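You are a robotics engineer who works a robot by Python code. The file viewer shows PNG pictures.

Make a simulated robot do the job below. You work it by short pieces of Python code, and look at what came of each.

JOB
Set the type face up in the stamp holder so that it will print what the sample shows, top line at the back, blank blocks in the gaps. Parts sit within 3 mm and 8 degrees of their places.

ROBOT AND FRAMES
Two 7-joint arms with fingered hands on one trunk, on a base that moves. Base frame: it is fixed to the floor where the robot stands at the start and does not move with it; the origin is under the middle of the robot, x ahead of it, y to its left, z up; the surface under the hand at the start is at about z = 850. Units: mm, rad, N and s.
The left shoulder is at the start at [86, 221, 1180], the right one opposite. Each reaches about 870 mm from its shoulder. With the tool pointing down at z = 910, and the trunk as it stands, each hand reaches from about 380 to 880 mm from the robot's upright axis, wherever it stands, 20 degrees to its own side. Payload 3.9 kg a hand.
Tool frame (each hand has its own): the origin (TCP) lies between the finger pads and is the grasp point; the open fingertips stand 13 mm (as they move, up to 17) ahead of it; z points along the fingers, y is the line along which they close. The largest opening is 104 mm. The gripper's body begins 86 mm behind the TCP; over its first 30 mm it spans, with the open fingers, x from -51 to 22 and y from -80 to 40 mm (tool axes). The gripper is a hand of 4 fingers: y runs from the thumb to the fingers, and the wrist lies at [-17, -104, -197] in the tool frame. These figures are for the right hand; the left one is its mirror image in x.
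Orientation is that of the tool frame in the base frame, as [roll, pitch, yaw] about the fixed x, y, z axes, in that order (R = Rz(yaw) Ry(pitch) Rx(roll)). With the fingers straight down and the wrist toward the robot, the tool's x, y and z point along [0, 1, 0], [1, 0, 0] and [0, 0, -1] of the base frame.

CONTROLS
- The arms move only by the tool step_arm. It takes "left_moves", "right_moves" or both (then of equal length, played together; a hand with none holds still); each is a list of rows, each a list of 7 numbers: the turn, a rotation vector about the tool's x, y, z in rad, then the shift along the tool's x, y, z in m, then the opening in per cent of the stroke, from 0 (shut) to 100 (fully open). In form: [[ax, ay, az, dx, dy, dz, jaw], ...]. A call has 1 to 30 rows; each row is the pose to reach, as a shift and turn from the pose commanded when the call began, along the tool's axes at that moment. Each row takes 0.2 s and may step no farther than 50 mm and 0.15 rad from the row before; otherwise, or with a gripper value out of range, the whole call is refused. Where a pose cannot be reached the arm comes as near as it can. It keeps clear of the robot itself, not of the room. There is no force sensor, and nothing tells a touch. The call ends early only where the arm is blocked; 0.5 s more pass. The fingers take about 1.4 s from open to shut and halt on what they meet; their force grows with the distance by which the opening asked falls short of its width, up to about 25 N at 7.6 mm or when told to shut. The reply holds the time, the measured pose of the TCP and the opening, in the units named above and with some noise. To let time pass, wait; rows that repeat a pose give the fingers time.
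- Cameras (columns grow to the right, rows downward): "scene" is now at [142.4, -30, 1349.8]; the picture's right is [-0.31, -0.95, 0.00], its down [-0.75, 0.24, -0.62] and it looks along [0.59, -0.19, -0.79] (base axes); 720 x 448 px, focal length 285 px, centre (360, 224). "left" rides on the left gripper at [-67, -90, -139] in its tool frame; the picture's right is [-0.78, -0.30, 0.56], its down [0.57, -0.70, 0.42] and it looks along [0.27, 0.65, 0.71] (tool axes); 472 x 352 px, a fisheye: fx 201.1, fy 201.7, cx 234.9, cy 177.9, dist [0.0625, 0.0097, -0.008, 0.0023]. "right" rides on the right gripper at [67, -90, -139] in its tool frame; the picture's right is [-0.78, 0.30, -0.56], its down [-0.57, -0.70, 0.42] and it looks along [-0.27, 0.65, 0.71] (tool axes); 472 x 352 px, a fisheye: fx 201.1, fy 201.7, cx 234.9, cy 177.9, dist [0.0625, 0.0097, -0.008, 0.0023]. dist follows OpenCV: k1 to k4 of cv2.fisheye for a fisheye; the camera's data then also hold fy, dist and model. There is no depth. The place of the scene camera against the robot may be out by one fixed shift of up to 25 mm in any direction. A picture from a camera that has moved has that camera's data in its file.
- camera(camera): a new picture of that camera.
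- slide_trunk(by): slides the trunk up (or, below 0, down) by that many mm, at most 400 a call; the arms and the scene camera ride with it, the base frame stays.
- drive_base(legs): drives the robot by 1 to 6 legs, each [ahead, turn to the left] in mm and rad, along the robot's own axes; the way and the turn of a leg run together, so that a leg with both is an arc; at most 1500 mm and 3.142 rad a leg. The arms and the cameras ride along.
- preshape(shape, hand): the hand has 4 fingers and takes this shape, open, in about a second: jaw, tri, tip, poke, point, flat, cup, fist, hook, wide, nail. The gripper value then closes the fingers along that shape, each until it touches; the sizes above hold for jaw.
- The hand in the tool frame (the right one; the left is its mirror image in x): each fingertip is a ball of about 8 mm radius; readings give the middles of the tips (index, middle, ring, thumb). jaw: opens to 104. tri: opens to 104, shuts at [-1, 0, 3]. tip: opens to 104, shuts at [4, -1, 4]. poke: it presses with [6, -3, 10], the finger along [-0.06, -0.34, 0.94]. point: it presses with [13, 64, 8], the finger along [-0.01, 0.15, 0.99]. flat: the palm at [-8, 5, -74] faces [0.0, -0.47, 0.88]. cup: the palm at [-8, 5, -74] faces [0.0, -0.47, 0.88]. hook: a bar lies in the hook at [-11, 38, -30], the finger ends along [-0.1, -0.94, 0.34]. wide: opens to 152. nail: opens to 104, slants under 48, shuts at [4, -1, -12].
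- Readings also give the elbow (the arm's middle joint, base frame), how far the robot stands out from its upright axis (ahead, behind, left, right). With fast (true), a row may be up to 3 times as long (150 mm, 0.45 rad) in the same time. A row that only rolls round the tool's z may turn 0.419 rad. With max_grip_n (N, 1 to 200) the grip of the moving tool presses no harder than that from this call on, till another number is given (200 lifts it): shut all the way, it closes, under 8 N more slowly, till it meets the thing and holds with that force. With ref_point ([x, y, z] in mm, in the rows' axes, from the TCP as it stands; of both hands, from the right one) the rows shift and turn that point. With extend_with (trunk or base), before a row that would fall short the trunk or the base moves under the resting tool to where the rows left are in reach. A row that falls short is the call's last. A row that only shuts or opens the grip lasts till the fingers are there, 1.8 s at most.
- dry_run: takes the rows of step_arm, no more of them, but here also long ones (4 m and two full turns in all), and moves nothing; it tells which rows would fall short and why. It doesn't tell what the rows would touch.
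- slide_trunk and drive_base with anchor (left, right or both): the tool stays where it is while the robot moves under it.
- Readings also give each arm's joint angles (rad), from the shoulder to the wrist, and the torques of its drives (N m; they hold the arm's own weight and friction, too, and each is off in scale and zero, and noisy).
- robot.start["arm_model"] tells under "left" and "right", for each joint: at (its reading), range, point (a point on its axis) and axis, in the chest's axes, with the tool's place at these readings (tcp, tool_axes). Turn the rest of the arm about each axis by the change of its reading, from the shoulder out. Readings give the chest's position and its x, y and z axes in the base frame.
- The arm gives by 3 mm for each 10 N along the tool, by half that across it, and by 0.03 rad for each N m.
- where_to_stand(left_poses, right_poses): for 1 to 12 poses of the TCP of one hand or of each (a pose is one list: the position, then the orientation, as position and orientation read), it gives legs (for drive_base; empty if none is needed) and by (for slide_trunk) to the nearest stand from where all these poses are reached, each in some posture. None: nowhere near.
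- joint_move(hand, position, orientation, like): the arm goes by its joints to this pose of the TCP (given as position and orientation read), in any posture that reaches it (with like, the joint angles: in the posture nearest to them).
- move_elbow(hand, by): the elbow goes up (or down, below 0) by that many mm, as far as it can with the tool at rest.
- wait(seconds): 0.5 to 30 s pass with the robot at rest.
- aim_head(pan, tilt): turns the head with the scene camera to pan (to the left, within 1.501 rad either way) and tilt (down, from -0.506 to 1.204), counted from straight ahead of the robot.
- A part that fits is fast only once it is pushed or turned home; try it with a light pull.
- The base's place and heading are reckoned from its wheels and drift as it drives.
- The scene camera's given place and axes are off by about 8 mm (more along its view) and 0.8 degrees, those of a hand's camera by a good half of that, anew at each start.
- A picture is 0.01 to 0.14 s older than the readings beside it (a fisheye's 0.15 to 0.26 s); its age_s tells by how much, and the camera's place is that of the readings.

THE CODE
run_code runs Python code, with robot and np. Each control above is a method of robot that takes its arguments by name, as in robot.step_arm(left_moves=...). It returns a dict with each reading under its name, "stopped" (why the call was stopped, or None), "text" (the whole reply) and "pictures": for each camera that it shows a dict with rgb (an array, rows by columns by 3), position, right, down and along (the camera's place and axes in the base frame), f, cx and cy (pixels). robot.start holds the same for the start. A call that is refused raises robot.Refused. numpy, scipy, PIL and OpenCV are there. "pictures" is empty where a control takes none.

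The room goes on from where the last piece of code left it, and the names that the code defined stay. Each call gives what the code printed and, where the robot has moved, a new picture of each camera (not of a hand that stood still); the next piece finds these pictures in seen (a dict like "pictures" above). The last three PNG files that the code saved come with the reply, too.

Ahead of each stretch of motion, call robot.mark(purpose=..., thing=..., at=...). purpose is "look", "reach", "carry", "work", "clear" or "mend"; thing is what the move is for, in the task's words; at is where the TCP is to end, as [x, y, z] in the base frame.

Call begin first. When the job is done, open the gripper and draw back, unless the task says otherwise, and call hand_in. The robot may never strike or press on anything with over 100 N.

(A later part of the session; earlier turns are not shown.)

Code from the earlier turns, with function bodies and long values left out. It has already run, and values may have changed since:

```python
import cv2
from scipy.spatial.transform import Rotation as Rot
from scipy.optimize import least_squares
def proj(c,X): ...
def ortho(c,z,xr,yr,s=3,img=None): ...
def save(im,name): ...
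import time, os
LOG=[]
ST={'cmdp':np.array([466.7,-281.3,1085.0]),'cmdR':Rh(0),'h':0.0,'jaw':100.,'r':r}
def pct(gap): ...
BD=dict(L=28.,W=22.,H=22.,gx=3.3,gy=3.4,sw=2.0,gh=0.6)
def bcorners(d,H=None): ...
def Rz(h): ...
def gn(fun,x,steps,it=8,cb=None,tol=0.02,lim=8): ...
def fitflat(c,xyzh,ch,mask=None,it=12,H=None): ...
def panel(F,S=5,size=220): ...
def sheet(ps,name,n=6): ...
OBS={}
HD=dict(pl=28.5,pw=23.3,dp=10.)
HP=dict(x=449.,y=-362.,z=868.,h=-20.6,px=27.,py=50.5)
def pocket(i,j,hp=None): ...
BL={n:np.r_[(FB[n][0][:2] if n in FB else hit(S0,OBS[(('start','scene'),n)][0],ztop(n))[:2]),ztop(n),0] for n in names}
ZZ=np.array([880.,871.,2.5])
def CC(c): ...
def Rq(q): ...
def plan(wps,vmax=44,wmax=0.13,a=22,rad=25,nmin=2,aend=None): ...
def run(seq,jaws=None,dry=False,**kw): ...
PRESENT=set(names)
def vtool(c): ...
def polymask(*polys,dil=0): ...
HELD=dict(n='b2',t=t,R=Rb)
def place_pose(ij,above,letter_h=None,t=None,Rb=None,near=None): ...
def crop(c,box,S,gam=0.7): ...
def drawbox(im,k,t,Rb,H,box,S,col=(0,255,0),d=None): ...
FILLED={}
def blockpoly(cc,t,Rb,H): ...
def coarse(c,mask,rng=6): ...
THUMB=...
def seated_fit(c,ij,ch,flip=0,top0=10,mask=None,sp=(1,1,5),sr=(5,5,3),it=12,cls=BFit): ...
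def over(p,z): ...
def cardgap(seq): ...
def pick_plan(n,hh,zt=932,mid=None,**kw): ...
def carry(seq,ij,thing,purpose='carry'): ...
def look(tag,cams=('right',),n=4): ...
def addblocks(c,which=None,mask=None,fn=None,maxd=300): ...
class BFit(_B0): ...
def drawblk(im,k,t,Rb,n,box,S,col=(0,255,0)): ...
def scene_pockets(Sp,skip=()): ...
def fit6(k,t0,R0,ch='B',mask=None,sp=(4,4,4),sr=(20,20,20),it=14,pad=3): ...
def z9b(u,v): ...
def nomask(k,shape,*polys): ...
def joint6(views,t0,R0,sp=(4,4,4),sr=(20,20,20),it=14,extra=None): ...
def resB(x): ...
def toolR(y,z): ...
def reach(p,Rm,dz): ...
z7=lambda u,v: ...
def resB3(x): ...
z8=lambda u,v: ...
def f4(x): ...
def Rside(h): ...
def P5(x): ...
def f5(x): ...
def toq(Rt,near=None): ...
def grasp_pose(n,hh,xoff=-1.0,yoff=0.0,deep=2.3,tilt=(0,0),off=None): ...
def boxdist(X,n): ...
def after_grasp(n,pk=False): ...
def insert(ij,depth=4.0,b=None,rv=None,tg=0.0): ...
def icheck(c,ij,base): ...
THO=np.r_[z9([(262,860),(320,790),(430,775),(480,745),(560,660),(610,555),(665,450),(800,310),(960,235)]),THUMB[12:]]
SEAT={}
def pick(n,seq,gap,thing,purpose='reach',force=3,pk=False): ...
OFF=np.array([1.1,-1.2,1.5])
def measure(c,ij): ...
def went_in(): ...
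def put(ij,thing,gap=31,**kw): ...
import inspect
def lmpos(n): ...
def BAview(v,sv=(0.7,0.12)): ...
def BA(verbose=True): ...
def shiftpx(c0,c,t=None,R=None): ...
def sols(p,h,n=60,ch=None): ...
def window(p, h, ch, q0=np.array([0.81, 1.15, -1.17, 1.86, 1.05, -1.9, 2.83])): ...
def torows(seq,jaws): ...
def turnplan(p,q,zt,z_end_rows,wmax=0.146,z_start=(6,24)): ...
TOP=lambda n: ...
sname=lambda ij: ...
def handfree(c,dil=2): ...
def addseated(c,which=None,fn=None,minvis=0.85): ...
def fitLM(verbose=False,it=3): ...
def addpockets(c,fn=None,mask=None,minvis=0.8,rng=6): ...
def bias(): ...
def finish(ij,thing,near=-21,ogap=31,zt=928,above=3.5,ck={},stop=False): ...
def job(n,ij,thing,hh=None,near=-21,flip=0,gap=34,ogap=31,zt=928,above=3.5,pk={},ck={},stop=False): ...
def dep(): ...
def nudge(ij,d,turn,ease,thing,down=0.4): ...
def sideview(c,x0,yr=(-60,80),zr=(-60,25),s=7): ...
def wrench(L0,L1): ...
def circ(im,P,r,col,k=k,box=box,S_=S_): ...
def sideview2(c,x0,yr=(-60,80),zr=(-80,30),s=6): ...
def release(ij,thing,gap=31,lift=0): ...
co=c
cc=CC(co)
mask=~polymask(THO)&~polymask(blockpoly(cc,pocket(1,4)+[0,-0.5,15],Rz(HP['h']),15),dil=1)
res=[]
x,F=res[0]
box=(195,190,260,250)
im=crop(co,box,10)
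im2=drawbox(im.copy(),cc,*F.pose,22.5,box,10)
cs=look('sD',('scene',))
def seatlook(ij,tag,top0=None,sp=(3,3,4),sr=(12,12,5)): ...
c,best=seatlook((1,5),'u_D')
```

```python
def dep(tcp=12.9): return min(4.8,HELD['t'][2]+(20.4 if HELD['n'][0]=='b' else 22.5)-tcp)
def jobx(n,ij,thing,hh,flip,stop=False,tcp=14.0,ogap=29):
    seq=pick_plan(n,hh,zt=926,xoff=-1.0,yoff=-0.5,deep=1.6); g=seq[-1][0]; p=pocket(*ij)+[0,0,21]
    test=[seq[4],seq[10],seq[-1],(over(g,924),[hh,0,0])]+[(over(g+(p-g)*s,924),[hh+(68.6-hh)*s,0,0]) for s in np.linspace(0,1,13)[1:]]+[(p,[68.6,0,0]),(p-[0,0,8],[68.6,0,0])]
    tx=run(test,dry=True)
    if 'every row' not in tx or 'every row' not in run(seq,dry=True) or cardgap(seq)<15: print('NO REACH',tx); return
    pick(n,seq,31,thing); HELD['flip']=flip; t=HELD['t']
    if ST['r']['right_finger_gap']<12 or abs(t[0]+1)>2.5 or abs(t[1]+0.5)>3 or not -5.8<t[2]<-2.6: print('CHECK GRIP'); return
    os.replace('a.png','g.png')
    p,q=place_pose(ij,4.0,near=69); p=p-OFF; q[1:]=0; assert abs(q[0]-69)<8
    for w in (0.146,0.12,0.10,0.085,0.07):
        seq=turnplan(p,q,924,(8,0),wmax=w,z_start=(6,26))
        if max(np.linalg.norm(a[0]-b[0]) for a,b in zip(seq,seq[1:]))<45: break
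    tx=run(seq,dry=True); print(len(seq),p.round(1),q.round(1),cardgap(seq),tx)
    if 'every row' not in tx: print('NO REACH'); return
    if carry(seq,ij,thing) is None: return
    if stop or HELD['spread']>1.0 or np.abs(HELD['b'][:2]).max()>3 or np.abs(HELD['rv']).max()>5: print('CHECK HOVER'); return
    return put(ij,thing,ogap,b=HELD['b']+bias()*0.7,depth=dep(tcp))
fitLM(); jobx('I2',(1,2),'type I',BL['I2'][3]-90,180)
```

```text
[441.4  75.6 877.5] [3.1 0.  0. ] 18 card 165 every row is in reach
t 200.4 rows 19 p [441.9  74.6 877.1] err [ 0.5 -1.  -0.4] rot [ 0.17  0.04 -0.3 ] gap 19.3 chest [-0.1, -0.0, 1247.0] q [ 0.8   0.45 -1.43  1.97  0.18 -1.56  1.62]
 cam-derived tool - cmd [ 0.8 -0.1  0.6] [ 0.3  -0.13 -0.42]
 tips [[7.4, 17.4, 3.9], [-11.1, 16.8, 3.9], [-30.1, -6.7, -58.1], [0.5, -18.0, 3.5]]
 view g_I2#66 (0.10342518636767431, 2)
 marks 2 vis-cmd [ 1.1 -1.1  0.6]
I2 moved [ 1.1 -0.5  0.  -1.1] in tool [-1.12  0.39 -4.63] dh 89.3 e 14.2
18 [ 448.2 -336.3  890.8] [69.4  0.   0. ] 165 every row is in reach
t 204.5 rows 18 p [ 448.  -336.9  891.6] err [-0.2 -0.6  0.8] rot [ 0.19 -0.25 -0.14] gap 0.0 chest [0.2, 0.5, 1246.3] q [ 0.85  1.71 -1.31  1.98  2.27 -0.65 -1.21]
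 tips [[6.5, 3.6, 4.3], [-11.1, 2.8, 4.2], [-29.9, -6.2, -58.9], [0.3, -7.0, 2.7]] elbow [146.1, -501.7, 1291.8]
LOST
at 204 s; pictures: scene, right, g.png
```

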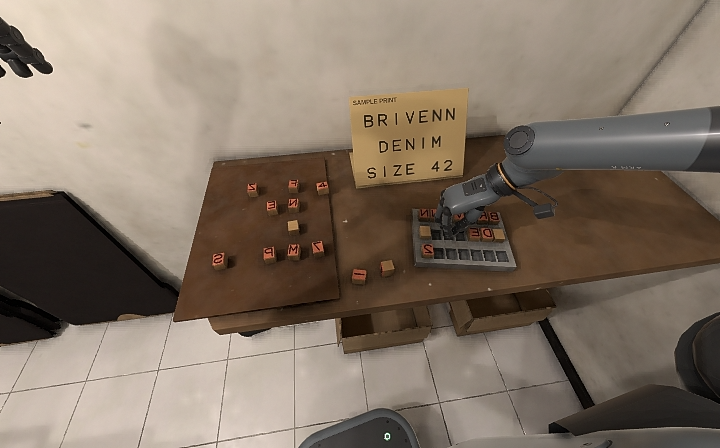

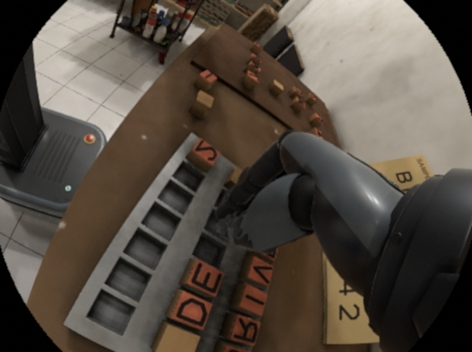

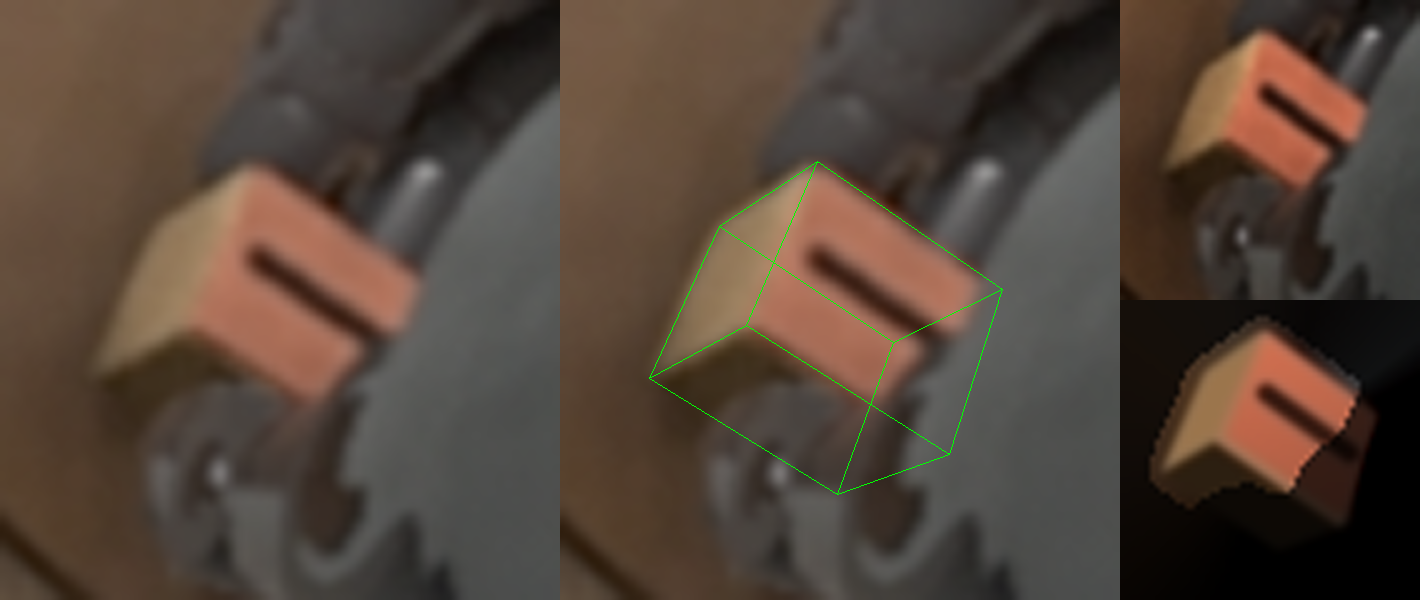

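```python
cr,cs,cl=look('lostI',('right','scene','left'))
addpockets(cr,rng=3); o=addblocks(cr); print(o); BAview((cr['tag'],'right'))
a=crop(cr,(175,55,245,130),10); b=crop(cs,(345,250,410,295),12)
save(a,'a.png'); save(b,'b.png')
print(proj(CC(cl),np.array([425,-175,870.])))
save(crop(cl,(420,180,472,270),9),'c.png')
```

```text
cam-derived tool - cmd [-0.1 -0.8  2. ] [ 0.21 -0.23 -0.26]
 coarse [-1.   0.5  0. ] pockets 6
 seated marks {(0, 5): [0.5, -0.1, 0.2], (0, 4): [0.1, -0.2, -2.1], (2, 0): [-0.1, 0.6, 0.5], (1, 4): [-0.2, 0.1, -0.2], (1, 5): [-0.4, -0.6, 0.4]}
{}
[485.39033777 197.8422562 ]
at 204 s; pictures: a.png, b.png, c.png
```

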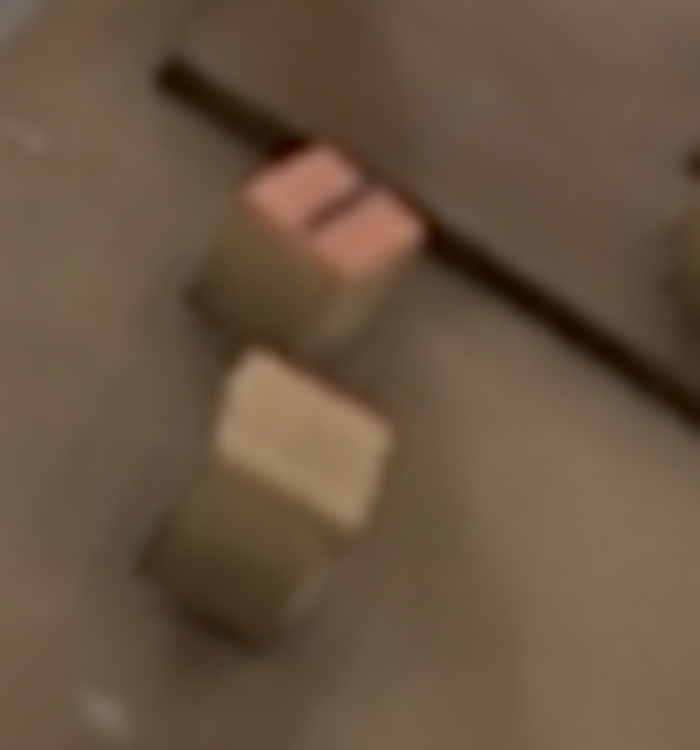

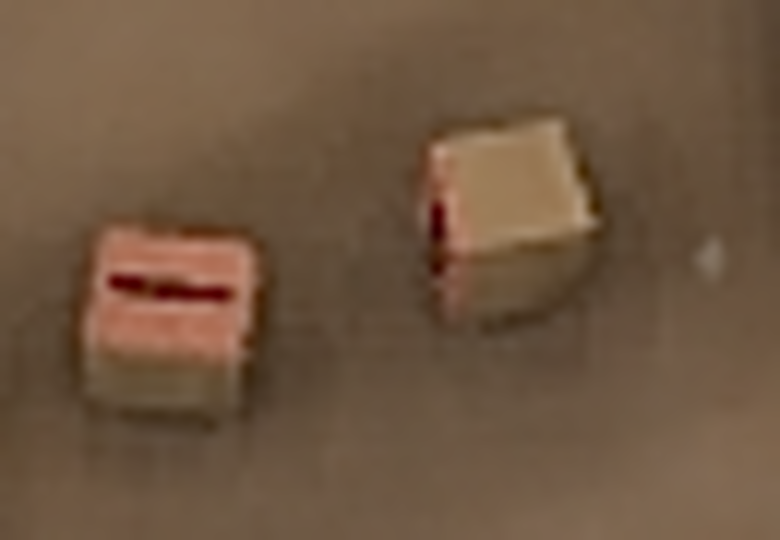

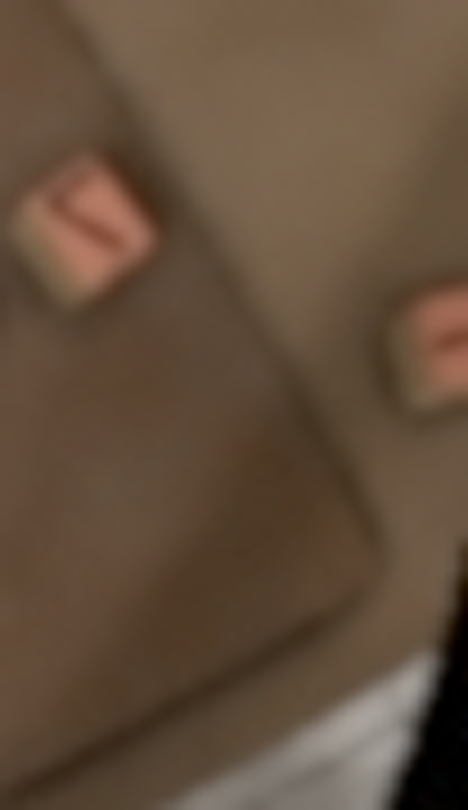

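```python
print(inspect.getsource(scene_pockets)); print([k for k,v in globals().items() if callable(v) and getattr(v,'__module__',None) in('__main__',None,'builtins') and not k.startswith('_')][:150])
def bp(cc,uv,z):
    s=least_squares(lambda x:proj(cc,np.r_[x,z])-uv,[430,-170]); return np.r_[s.x,z]
ccr=CC(cr); ccs=CC(cs)
pr=lambda u:np.array(u)/10+[175,55]-0.5; ps_=lambda u:np.array(u)/12+[345,250]-0.5
for H_ in (22,27):
    z=ZZ[1]-22.5+H_
    A=np.array([bp(ccr,pr(u),z) for u in [(255,347),(393,430),(355,527),(215,452)]]); Bs=np.array([bp(ccs,ps_(u),z) for u in [(448,252),(428,148),(560,120),(597,222)]])
    print(H_,A.round(1).tolist(),np.linalg.norm(A-np.roll(A,-1,0),axis=1).round(1)); print('  scene',Bs.round(1).tolist(),np.linalg.norm(Bs-np.roll(Bs,-1,0),axis=1).round(1))
print('bottom',[bp(ccr,pr(u),ZZ[1]-22.5).round(1) for u in [(140,563),(255,645)]])
print('I3 hand',np.mean([bp(ccr,pr(u),ZZ[1]) for u in [(320,143),(428,230),(350,283),(243,195)]],0).round(1),'scene',np.mean([bp(ccs,ps_(u),ZZ[1]) for u in [(100,228),(255,235),(245,357),(85,345)]],0).round(1),BL['I3'])
```

```text
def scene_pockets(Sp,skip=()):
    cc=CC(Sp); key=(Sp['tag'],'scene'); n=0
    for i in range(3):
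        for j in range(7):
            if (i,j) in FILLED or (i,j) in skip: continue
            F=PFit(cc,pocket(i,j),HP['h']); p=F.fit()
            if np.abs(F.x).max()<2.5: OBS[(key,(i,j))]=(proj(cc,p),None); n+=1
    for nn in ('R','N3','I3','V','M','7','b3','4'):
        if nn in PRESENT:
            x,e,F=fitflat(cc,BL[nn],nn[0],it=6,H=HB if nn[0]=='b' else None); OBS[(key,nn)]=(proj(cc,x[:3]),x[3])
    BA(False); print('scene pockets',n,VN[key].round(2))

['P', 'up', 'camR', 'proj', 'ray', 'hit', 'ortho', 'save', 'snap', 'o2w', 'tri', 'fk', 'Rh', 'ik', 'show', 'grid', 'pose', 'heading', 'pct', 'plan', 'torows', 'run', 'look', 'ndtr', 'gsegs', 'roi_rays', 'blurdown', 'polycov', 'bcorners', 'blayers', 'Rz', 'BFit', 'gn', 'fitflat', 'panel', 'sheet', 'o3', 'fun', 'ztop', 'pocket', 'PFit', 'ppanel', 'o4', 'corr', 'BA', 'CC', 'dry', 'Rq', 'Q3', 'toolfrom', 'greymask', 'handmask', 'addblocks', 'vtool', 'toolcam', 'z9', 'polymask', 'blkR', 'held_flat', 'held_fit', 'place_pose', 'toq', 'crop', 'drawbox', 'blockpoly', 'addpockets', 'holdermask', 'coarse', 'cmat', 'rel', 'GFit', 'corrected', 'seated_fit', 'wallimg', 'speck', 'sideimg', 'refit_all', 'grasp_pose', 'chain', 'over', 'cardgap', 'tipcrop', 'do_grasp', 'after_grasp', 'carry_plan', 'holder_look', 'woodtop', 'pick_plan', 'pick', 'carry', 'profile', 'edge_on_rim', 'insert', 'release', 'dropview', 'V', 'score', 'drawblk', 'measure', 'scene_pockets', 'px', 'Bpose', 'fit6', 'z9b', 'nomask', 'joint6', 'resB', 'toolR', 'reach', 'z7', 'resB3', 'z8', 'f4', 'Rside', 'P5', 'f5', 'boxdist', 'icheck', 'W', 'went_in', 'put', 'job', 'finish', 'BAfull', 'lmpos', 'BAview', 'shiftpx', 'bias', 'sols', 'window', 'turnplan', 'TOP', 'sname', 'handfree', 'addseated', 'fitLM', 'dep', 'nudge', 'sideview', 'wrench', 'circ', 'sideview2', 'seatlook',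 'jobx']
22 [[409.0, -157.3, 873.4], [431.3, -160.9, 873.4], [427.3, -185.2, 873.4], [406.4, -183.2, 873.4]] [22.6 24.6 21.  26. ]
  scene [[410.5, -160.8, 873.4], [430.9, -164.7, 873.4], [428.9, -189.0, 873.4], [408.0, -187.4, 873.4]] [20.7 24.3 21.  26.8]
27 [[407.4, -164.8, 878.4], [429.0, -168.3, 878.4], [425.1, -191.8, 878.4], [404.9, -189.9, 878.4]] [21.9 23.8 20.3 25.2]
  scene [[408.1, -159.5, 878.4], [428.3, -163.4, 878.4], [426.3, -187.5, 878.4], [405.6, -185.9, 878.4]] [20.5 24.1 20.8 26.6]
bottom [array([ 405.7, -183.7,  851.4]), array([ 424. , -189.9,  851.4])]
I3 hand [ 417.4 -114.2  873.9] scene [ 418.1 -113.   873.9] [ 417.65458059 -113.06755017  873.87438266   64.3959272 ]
at 204 s; pictures: none, as the robot has not moved
```

```python
ZT=ZZ[1]-22.5
PRESENT.discard('I2'); cen=np.array([416.5,-176.3]); hn=83.
def tipcmd(u,w,cen,hn,g,off):
    e=np.array([np.cos(np.radians(hn)),np.sin(np.radians(hn))]); piv=cen-11.25*e; Rm=Rq([hn,0,0])
    return np.r_[piv+e*u,ZT+w]-Rm@[-1.3,g/2+7.5,3.8]-off
g=tipcmd(36.5,22,cen,hn,36,np.array([1.1,-1.2,1.2])); q=np.array([hn,0,0])
seq=plan([(over(ST['cmdp'],926),ST['q']),(over(g,926),q),(g+[0,0,22],q)],rad=[20,22],aend=15)+[(g+[0,0,z],q) for z in(12,4,0)]
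test=seq+[(tipcmd(4,35,cen,hn,36,np.zeros(3)),q),(tipcmd(12,14,cen,hn,36,np.zeros(3)),q)]
tx=run(test,dry=True); print(g.round(1),len(seq),tx)
if 'every row' in tx:
    robot.mark(purpose='mend',thing='fallen type I',at=g.round().tolist())
    r=run(seq,[0,0]+[pct(36)]*(len(seq)-2)); print(r['right_fingertips'])
    c=look('t_I2'); o=addblocks(c); addpockets(c,rng=2); BA(); print(o,(vtool(c)[0]-ST['cmdp']).round(1))
    def Rend(hn): 
        e=np.array([np.cos(np.radians(hn)),np.sin(np.radians(hn)),0]); return np.stack([[0,0,1.],np.cross(e,[0,0,1.]),e],1)
    box=(190,175,270,255); im=crop(c,box,9); Rb=Rend(hn); save(np.hstack([im,drawbox(im.copy(),CC(c),np.r_[cen,ZT+13.5]+Rb[:,2]*11.25,Rb,22.5,box,9)]),'a.png')
```

```text
[ 414.1 -175.2  876. ] 11 every row is in reach
t 206.9 rows 11 p [ 413.5 -175.3  877.3] err [-0.6 -0.1  1.3] rot [ 0.28  0.08 -0.08] gap 34.8 chest [1.5, -0.2, 1245.1] q [ 0.96  1.49 -1.45  2.25  1.74 -0.55 -0.74]
[[9.3, 25.8, 3.4], [-11.3, 25.8, 3.3], [-29.9, -7.7, -53.9], [-0.2, -26.5, 2.9]]
 cam-derived tool - cmd [1.4 0.7 0.9] [ 0.2  0.1 -0.1]
Traceback (most recent call last):
  File "code24", line 20, in addpockets
    cc=CC(c); key=(c['tag'],c['cam']); ps=[]; Fs={}; mask=holdermask(c) if mask is None else mask; d0=coarse(c,mask,rng) if rng else np.zeros(3)
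                                                                                                      ~~~~~~^^^^^^^^^^^^
  File "code24", line 17, in coarse
    best=max((np.mean(samp(Bq+[dx,dy,0])-samp(A+[dx,dy,0])),dx,dy) for dx in np.arange(-rng,rng+.1,.5) for dy in np.arange(-rng,rng+.1,.5))
  File "code24", line 17, in <genexpr>
    best=max((np.mean(samp(Bq+[dx,dy,0])-samp(A+[dx,dy,0])),dx,dy) for dx in np.arange(-rng,rng+.1,.5) for dy in np.arange(-rng,rng+.1,.5))
                      ~~~~^^^^^^^^^^^^^^
  File "code24", line 16, in samp
    uv=proj(cc,X).astype(np.float32); return cv2.remap(G,uv[None,:,0],uv[None,:,1],cv2.INTER_LINEAR,borderMode=cv2.BORDER_REPLICATE)[0]
                                             ~~~~~~~~~^^^^^^^^^^^^^^^^^^^^^^^^^^^^^^^^^^^^^^^^^^^^^^^^^^^^^^^^^^^^^^^^^^^^^^^^^^^^^^
cv2.error: OpenCV(4.12.0) /io/opencv/modules/imgproc/src/imgwarp.cpp:1703: error: (-215:Assertion failed) !_map1.empty() in function 'remap'
at 207 s; pictures: scene, right
```

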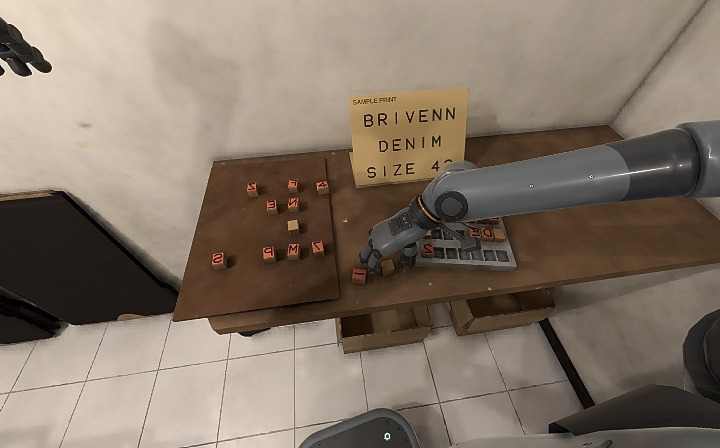

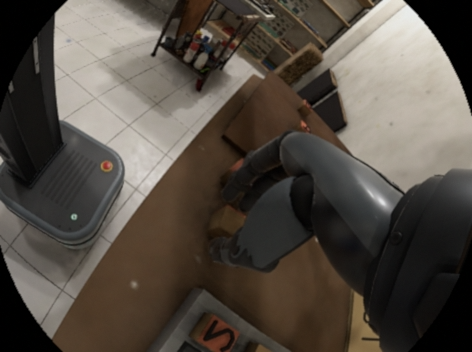

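```python
_coarse=coarse
def coarse(c,mask,rng=6):
    try: return _coarse(c,mask,rng)
    except Exception: return np.zeros(3)
addpockets(c,rng=0); BA(); print((vtool(c)[0]-ST['cmdp']).round(1))
def Rend(hn): 
    e=np.array([np.cos(np.radians(hn)),np.sin(np.radians(hn)),0]); return np.stack([[0,0,1.],np.cross(e,[0,0,1.]),e],1)
box=(195,185,260,255); im=crop(c,box,10,0.55); Rb=Rend(hn); im2=drawbox(im.copy(),CC(c),np.r_[cen,ZT+13.5]+Rb[:,2]*11.25,Rb,22.5,box,10); save(np.hstack([im,im2]),'a.png'); ct=c
```

```text
coarse [0. 0. 0.] pockets 0
 seated marks {}
 view t_I2#68 None
[1.4 0.7 0.9]
at 207 s; pictures: a.png
```

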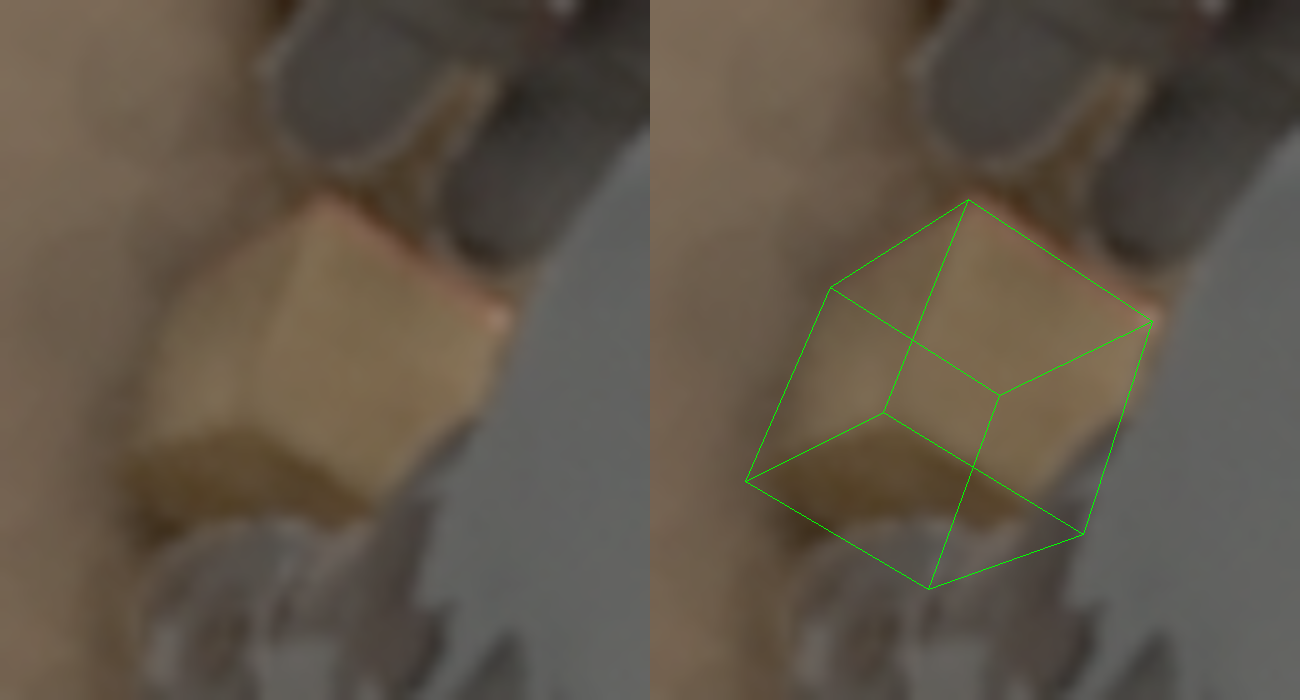

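```python
def sidepose(x,mode):
    e=np.array([np.cos(np.radians(x[2])),np.sin(np.radians(x[2])),0]); up_=np.array([0,0,1.])
    if mode=='end': R_=np.stack([up_,np.cross(e,up_),e],1); hz=13.5
    else: R_=np.stack([np.cross(up_,e),up_,e],1); hz=11
    return np.r_[x[:2],ZT+hz]+e*11.25,R_
ps=[]
for c_,mk in ((ct,~polymask(THO)),(cr,~polymask(blockpoly(CC(cr),BL['I3'][:3],Rz(BL['I3'][3]),22.5),dil=1)),(cs,None)):
    for mode in ('end','side'):
        x0=np.r_[cen+([0,0] if mode=='end' else [1.5,3]),83]; F=BFit(CC(c_),*sidepose(x0,mode),'I',mask=mk)
        def cb(x,k):
            if k in(2,4,6): F.setmask(*sidepose(x,mode))
            if k>=2: F.reweight(*sidepose(x,mode))
        x,_=gn(lambda x:F.res(*sidepose(x,mode)).ravel(),x0,[0.2,0.2,0.7],14,cb); F.pose=sidepose(x,mode); F.reweight(*F.pose); print(c_['tag'],c_['cam'],mode,x.round(1),np.sqrt(np.mean(np.minimum(F.e,40)**2)).round(1)); ps.append(panel(F,size=250))
sheet(ps,'a.png',6)
```

```text
t_I2#68 right end [ 417.8 -175.5   85.4] 6.7
t_I2#68 right side [ 422.5 -172.2   88.1] 5.8
lostI#67 right end [ 416.4 -179.3   83.1] 8.3
lostI#67 right side [ 420.6 -170.7   87. ] 11.5
lostI#67 scene end [ 416.7 -174.3   79.6] 15.6
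lostI#67 scene side [ 420.5 -175.6   78.1] 17.5
at 207 s; pictures: a.png
```

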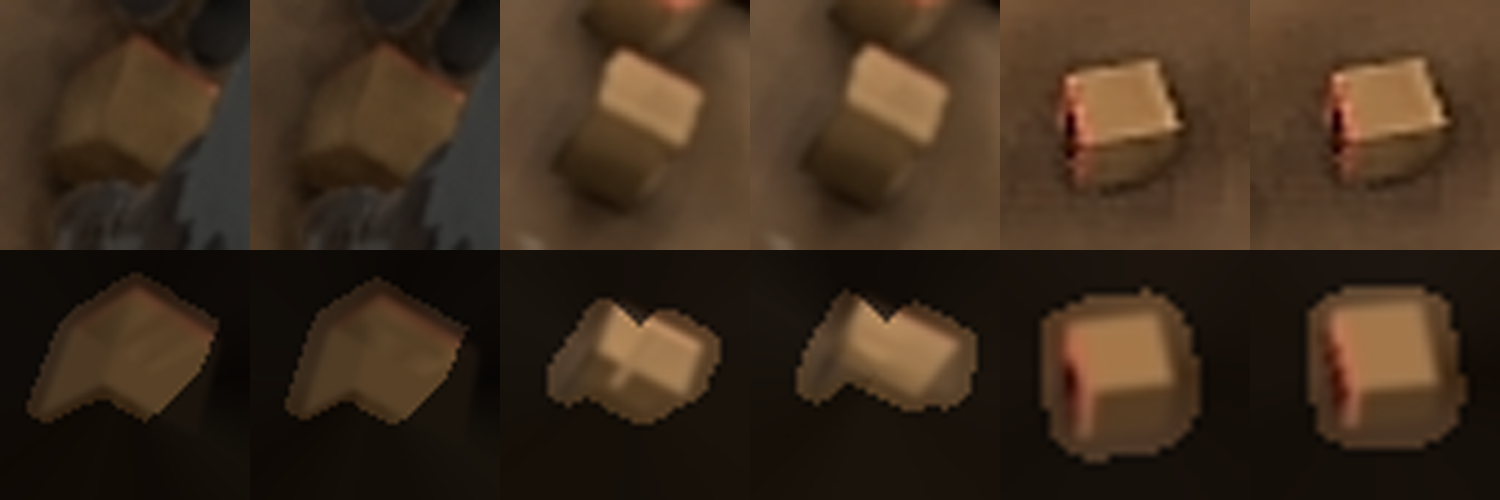

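```python
rows=[]
for mode,x in (('end',[417.3,-176.3,84]),('side',[421,-173,85])):
    row=[]
    for c_,box,S_ in ((ct,(200,197,252,249),10),(cr,(183,82,223,122),13),(cs,(375,255,401,281),20)):
        im=crop(c_,box,S_,0.6); 
        if mode=='end': rows.append(None) if False else None
        row.append(drawbox(im.copy(),CC(c_),*sidepose(np.array(x),mode),22.5,box,S_,(0,255,0),dict(L=27,W=22)))
    rows.append(np.hstack(row))
raw=[]
for c_,box,S_ in ((ct,(200,197,252,249),10),(cr,(183,82,223,122),13),(cs,(375,255,401,281),20)):
    im=crop(c_,box,S_,1.0).astype(float); lo,hi=np.percentile(im,[1,99]); raw.append(np.clip((im-lo)/(hi-lo)*255,0,255).astype(np.uint8))
save(np.vstack([np.hstack(raw)]+rows),'a.png')
```

```text
at 207 s; pictures: a.png
```

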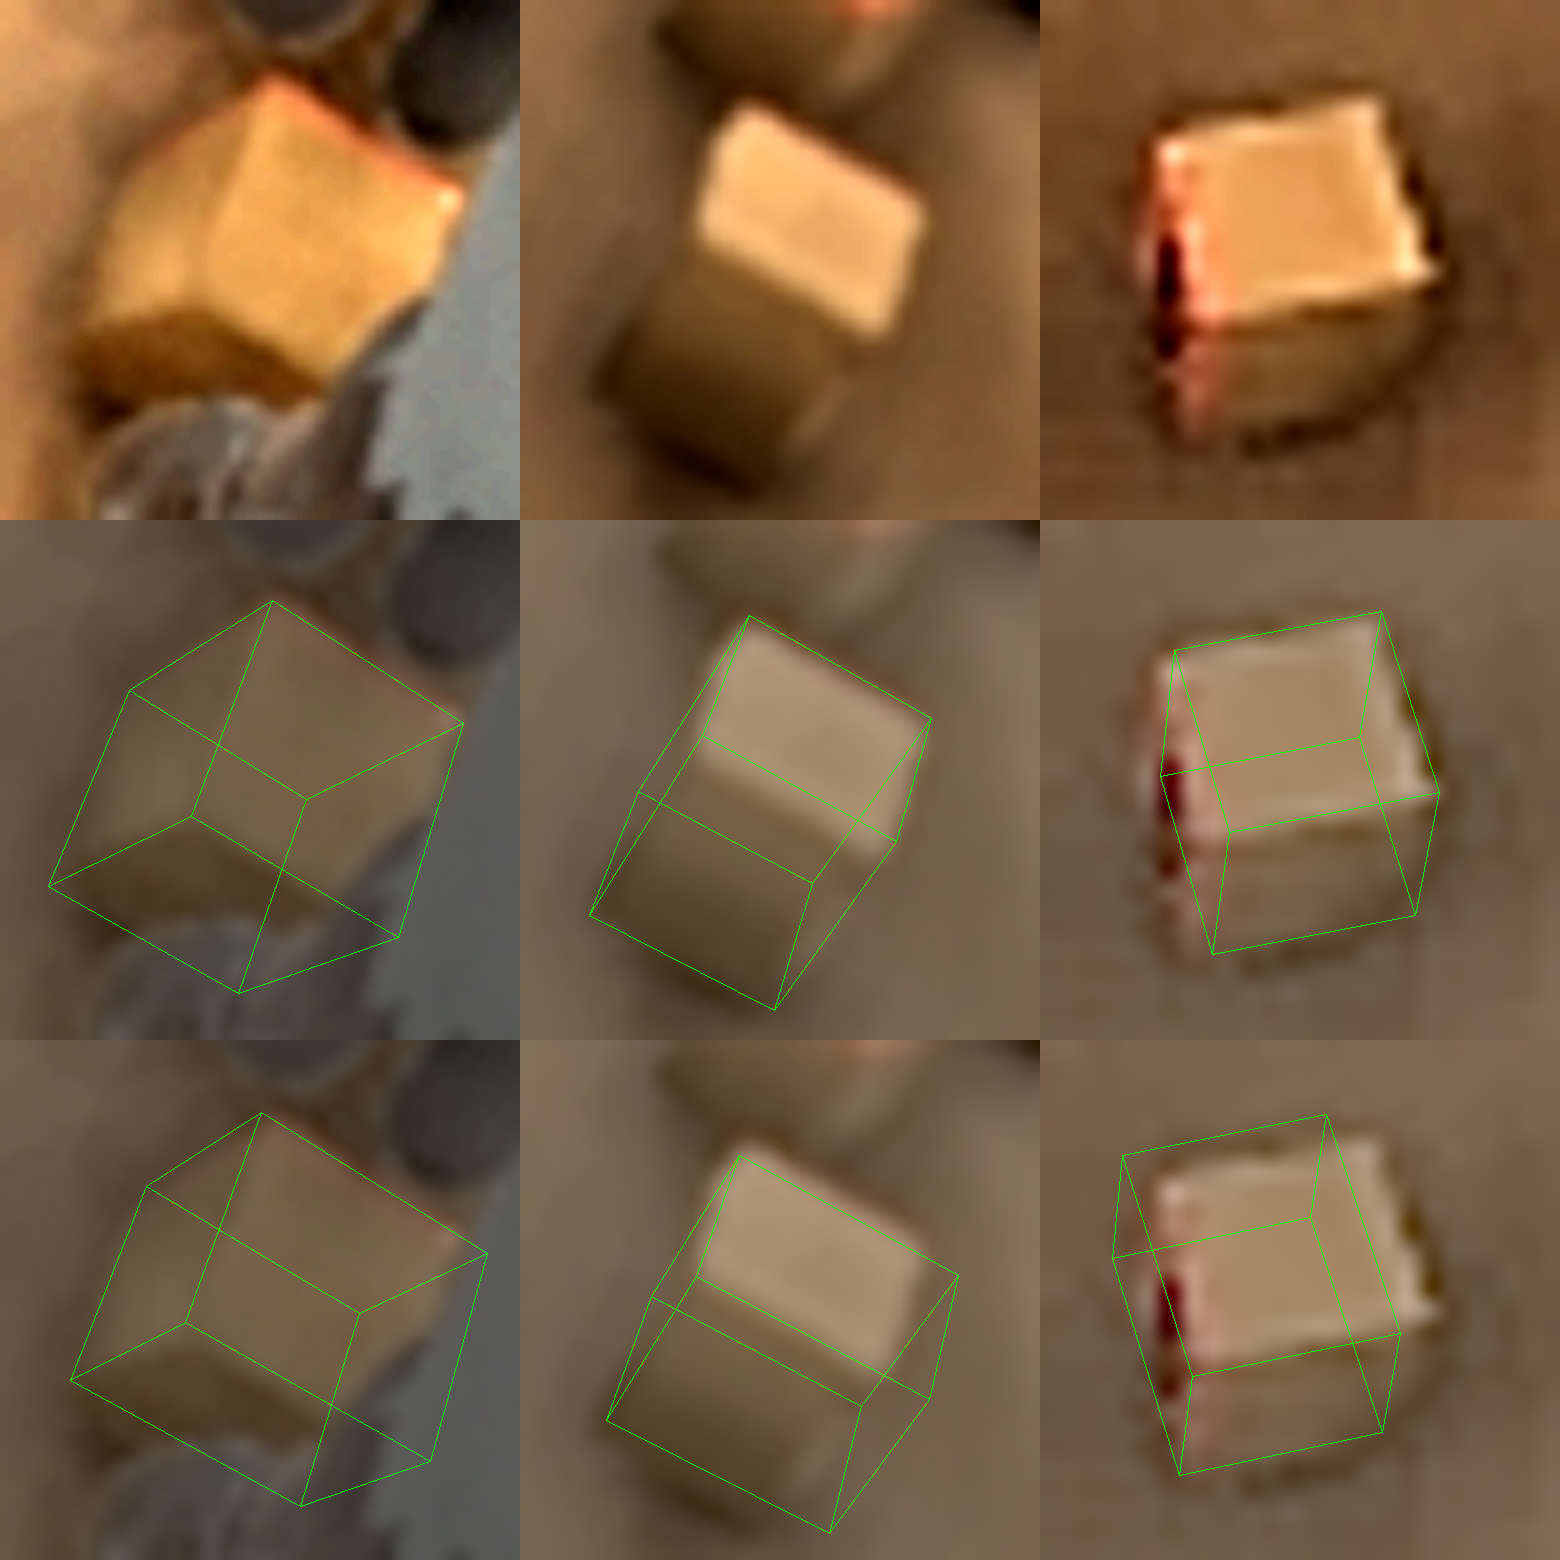

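```python
cen=np.array([417.3,-176.3]); off=vtool(ct)[0]-ct['cmd'][0]; q=ST['q'].copy()
seq=[(tipcmd(u,w,cen,hn,32,off),q) for u,w in [(33,21.5),(30,22),(25.5,25.6),(20.3,29.4),(14.7,32.3),(9,34),(4,34.8),(0.5,35)]]
tx=run(seq,dry=True); print(tx,[p.round(1).tolist() for p,_ in seq],ST['cmdp'])
if 'every row' in tx:
    robot.mark(purpose='mend',thing='fallen type I',at=seq[-1][0].round().tolist())
    r=run(seq,pct(32)); print(r['right_fingertips'])
    c=look('t2_I2'); box=(185,175,265,265); save(crop(c,box,9,0.55),'a.png')
```

```text
every row is in reach [[414.4, -178.6, 875.8], [414.0, -181.6, 876.3], [413.5, -186.0, 879.9], [412.9, -191.2, 883.7], [412.2, -196.8, 886.6], [411.5, -202.4, 888.3], [410.9, -207.4, 889.1], [410.4, -210.9, 889.3]] [ 414.07922267 -175.18970639  875.97438266]
t 208.8 rows 8 p [ 411.4 -211.3  889.7] err [ 1.  -0.4  0.4] rot [ 0.26 -0.03 -0.08] gap 32.8 chest [1.6, -0.2, 1245.1] q [ 0.94  1.59 -1.39  2.24  1.92 -0.6  -0.92]
[[9.1, 22.9, 4.6], [-11.3, 24.0, 4.2], [-29.9, -7.7, -53.9], [0.1, -23.8, 3.1]]
 cam-derived tool - cmd [ 0.7 -0.2  1.8] [ 0.17 -0.12 -0.11]
at 209 s; pictures: scene, right, a.png
```

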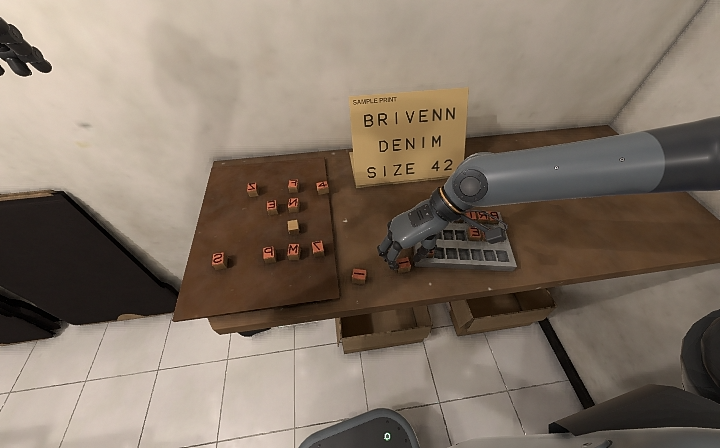

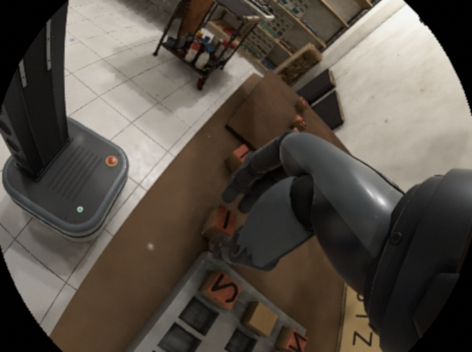

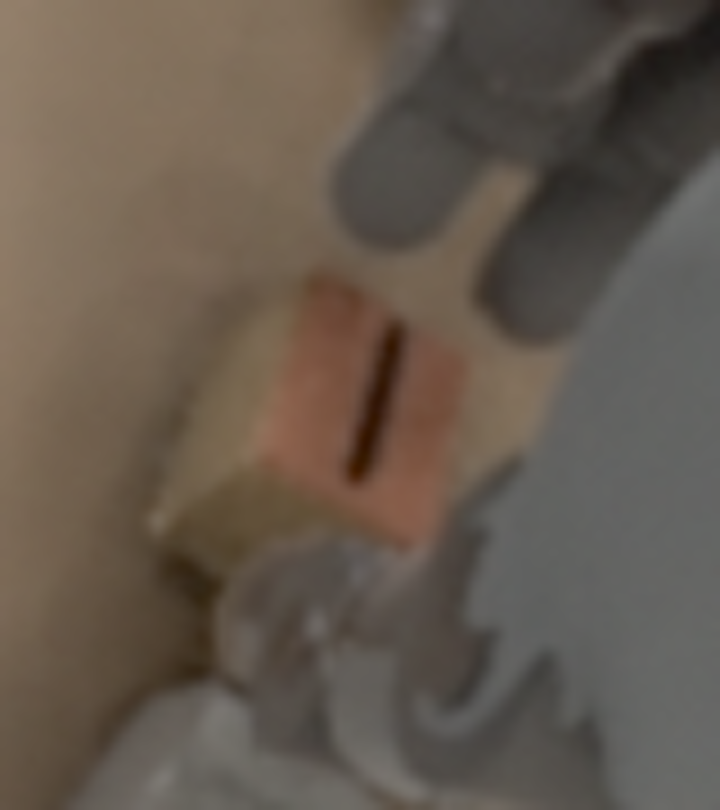

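```python
addpockets(c,rng=2,minvis=0.7); o=addblocks(c); BA(); print(o,(vtool(c)[0]-ST['cmdp']).round(1)); c2_=c
e_=np.array([np.cos(np.radians(hn)),np.sin(np.radians(hn))])
best=min((fitflat(CC(c),np.r_[cen-d*e_,ZZ[1],83],'I',mask=~polymask(THO),it=14) for d in(22,25,28,31)),key=lambda a:a[1]); x,e,F=best; print(x.round(1),e)
box=(190,190,265,275); im=crop(c,box,9,0.55); save(np.hstack([im,drawblk(im.copy(),CC(c),x[:3],Rz(x[3]),'I2',box,9)]),'a.png')
# the holder's left edge, seen from above at rim height
im=ortho(CC(c),HP['z'],(380,460),(-280,-190),s=8,img=np.clip(255*(c['rgb']/255)**0.6,0,255).astype(np.uint8)); P=lambda X,Y:(int((-190-Y)*8),int((460-X)*8))
ee=np.array([np.cos(np.radians(x[3])),np.sin(np.radians(x[3]))]); th=x[:2]-ee*24; cv2.circle(im,P(*th),80,(0,255,0),1); cv2.circle(im,P(*pocket(2,0)[:2]),4,(0,200,255),-1); save(im,'b.png')
```

```text
coarse [ 0.  -0.5  0. ] pockets 1
 seated marks {(1, 0): [0.3, 0.4, 0.2], (2, 0): [0.0, 0.7, -0.1]}
 view t2_I2#69 (0.19847966067197653, 3)
{} [ 0.7 -0.6  1.1]
[ 414.9 -204.1  873.9   88.5] 8.404223166673969
at 209 s; pictures: a.png, b.png
```

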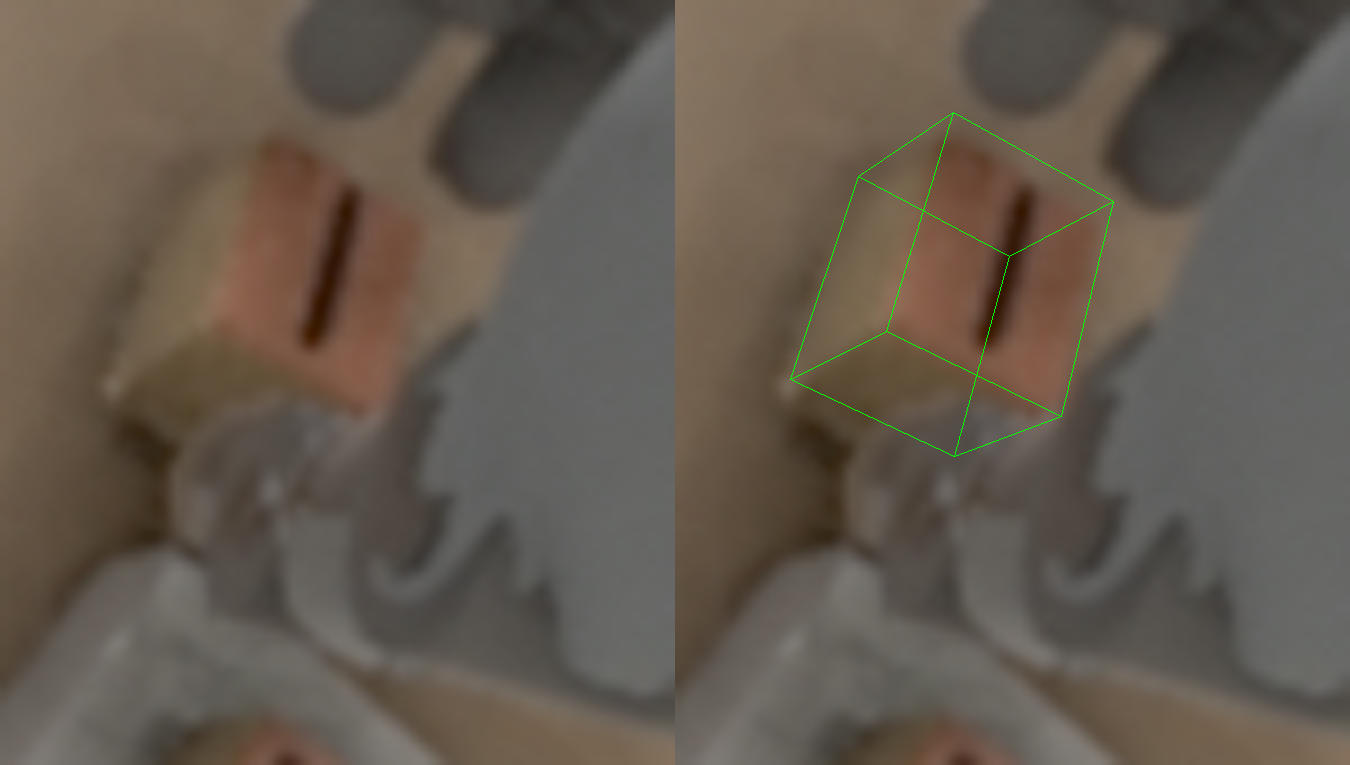

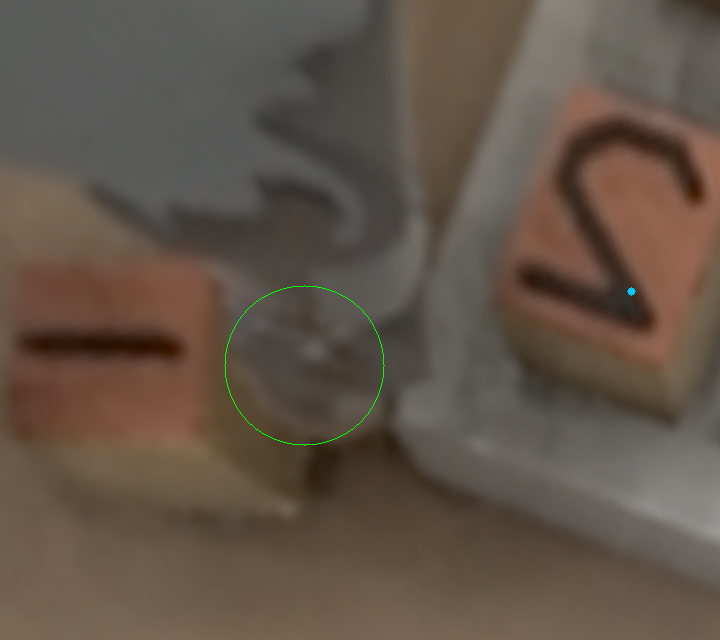

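```python
c,cs=look('t3_I2',('right','scene')); addpockets(c,rng=2,minvis=0.7); BAview((c['tag'],'right'))
def freefit(c,x0,ch,mask,it=16,sp=(5,5,1.5),sr=(15,15,6)):
    t0=np.array(x0[:3]); R0=Rz(x0[3]); F=BFit(CC(c),t0,R0,ch,mask=mask)
    P=lambda x:(t0+x[:3],R0@Rot.from_rotvec(np.radians(x[3:])).as_matrix())
    def cb(x,k):
        if k in(2,4,6,9): F.setmask(*P(x))
        if k>=2: F.reweight(*P(x))
    x,_=gn(lambda x:np.r_[F.res(*P(x)).ravel()/12,x/np.r_[sp,sr]],np.zeros(6),[.15,.15,.2,.5,.5,.5],it,cb); F.pose=P(x); F.reweight(*F.pose); print(x.round(1),np.sqrt(np.mean(np.minimum(F.e,40)**2)).round(1)); return x,F
xx,F=freefit(c,x,'I',~polymask(THO)); print(fitflat(CC(c),x,'I',mask=~polymask(THO),it=14)[:2])
box=(190,190,265,275); save(np.hstack([crop(c2_,box,7,0.55),crop(c,box,7,0.55),drawblk(crop(c,box,7,0.55),CC(c),*F.pose,'I2',box,7)]),'a.png')
box=(385,245,425,285); save(np.hstack([crop(cs,box,16),drawblk(crop(cs,box,16),CC(cs),x[:3],Rz(x[3]),'I2',box,16)]),'b.png')
```

```text
cam-derived tool - cmd [ 0.7 -0.2  1.8] [ 0.17 -0.12 -0.11]
 coarse [ 0.  -0.5  0. ] pockets 1
 seated marks {(1, 0): [0.3, 0.4, 0.2], (2, 0): [0.0, 0.7, -0.2]}
[ 0.7 -0.1 -1.4 -0.5 10.9 -4.9] 7.4
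(array([ 414.93530863, -204.16214267,  873.87438266,   88.51435804]), 8.57495770149762)
at 209 s; pictures: a.png, b.png
```

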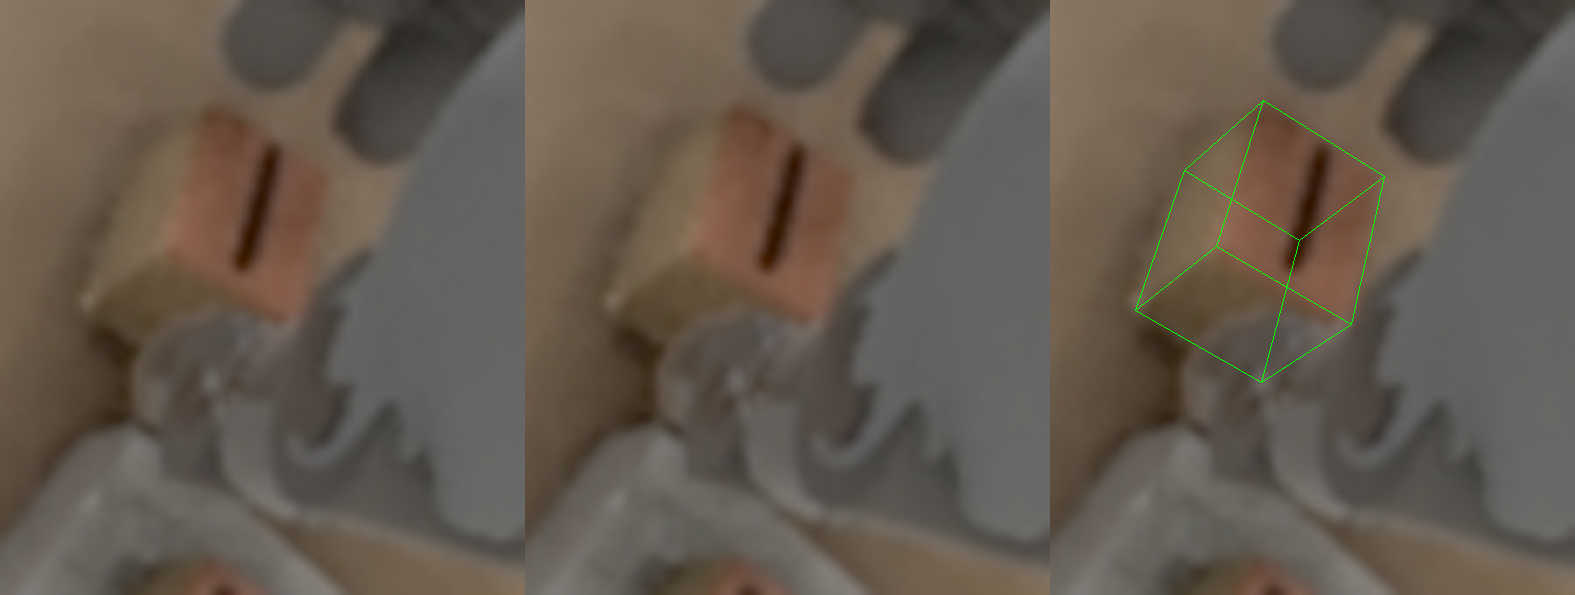

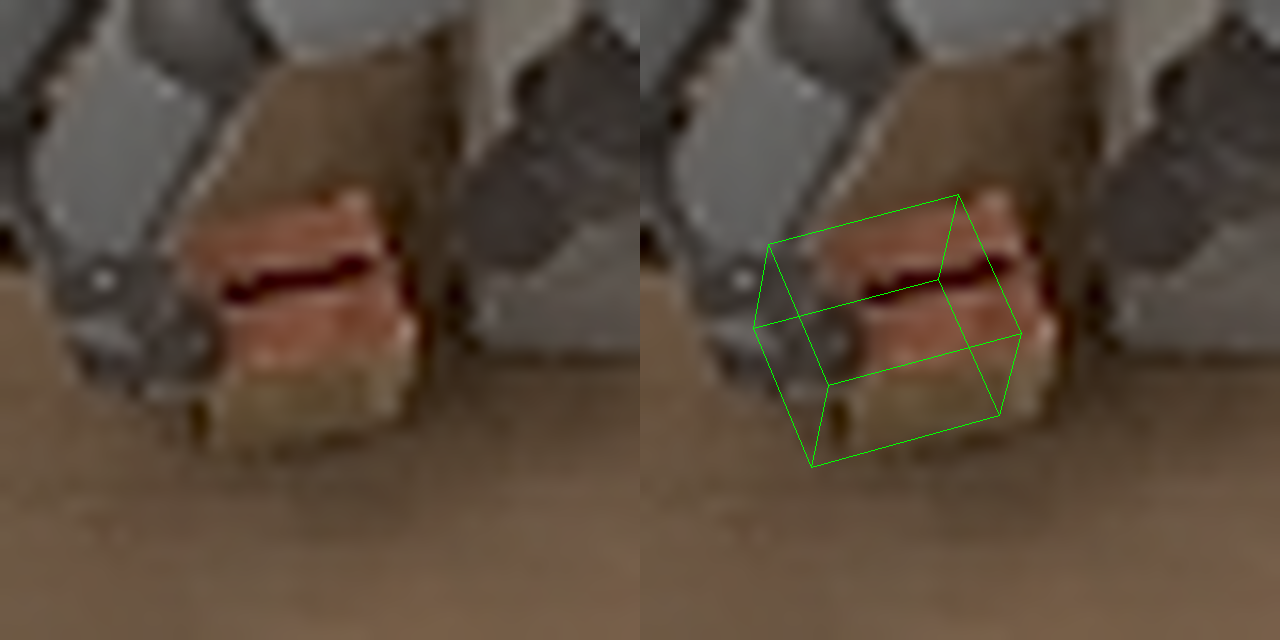

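```python
r=robot.wait(seconds=0.5); ST['r']=r
c,cs=look('t4_I2',('right','scene')); addpockets(c,rng=2,minvis=0.7); BAview((c['tag'],'right'))
best=min((fitflat(CC(c),np.r_[cen-d*e_,ZZ[1],83],'I',mask=~polymask(THO),it=14) for d in(25,28,31,34)),key=lambda a:a[1]); x,e,F=best; print(x.round(1),e,(vtool(c)[0]-ST['cmdp']).round(1))
xx,F=freefit(c,x,'I',~polymask(THO))
box=(190,190,265,275); save(np.hstack([crop(c2_,box,7,0.55),crop(c,box,7,0.55),drawblk(crop(c,box,7,0.55),CC(c),x[:3],Rz(x[3]),'I2',box,7)]),'a.png')
box=(385,245,425,285); save(np.hstack([crop(cs,box,16),drawblk(crop(cs,box,16),CC(cs),x[:3],Rz(x[3]),'I2',box,16)]),'b.png')
```

```text
cam-derived tool - cmd [0.6 0.  1.8] [ 0.16 -0.09 -0.12]
 coarse [0. 0. 0.] pockets 1
 seated marks {(1, 0): [0.3, 0.4, 0.2], (2, 0): [-0.0, 0.7, -0.1]}
[ 413.7 -209.5  873.9   83.2] 7.258379639813249 [ 0.6 -0.6  1. ]
[ 1.6  1.8 -3.3 -1.5  0.6 -0.2] 7.4
at 209 s; pictures: scene, a.png, b.png
```

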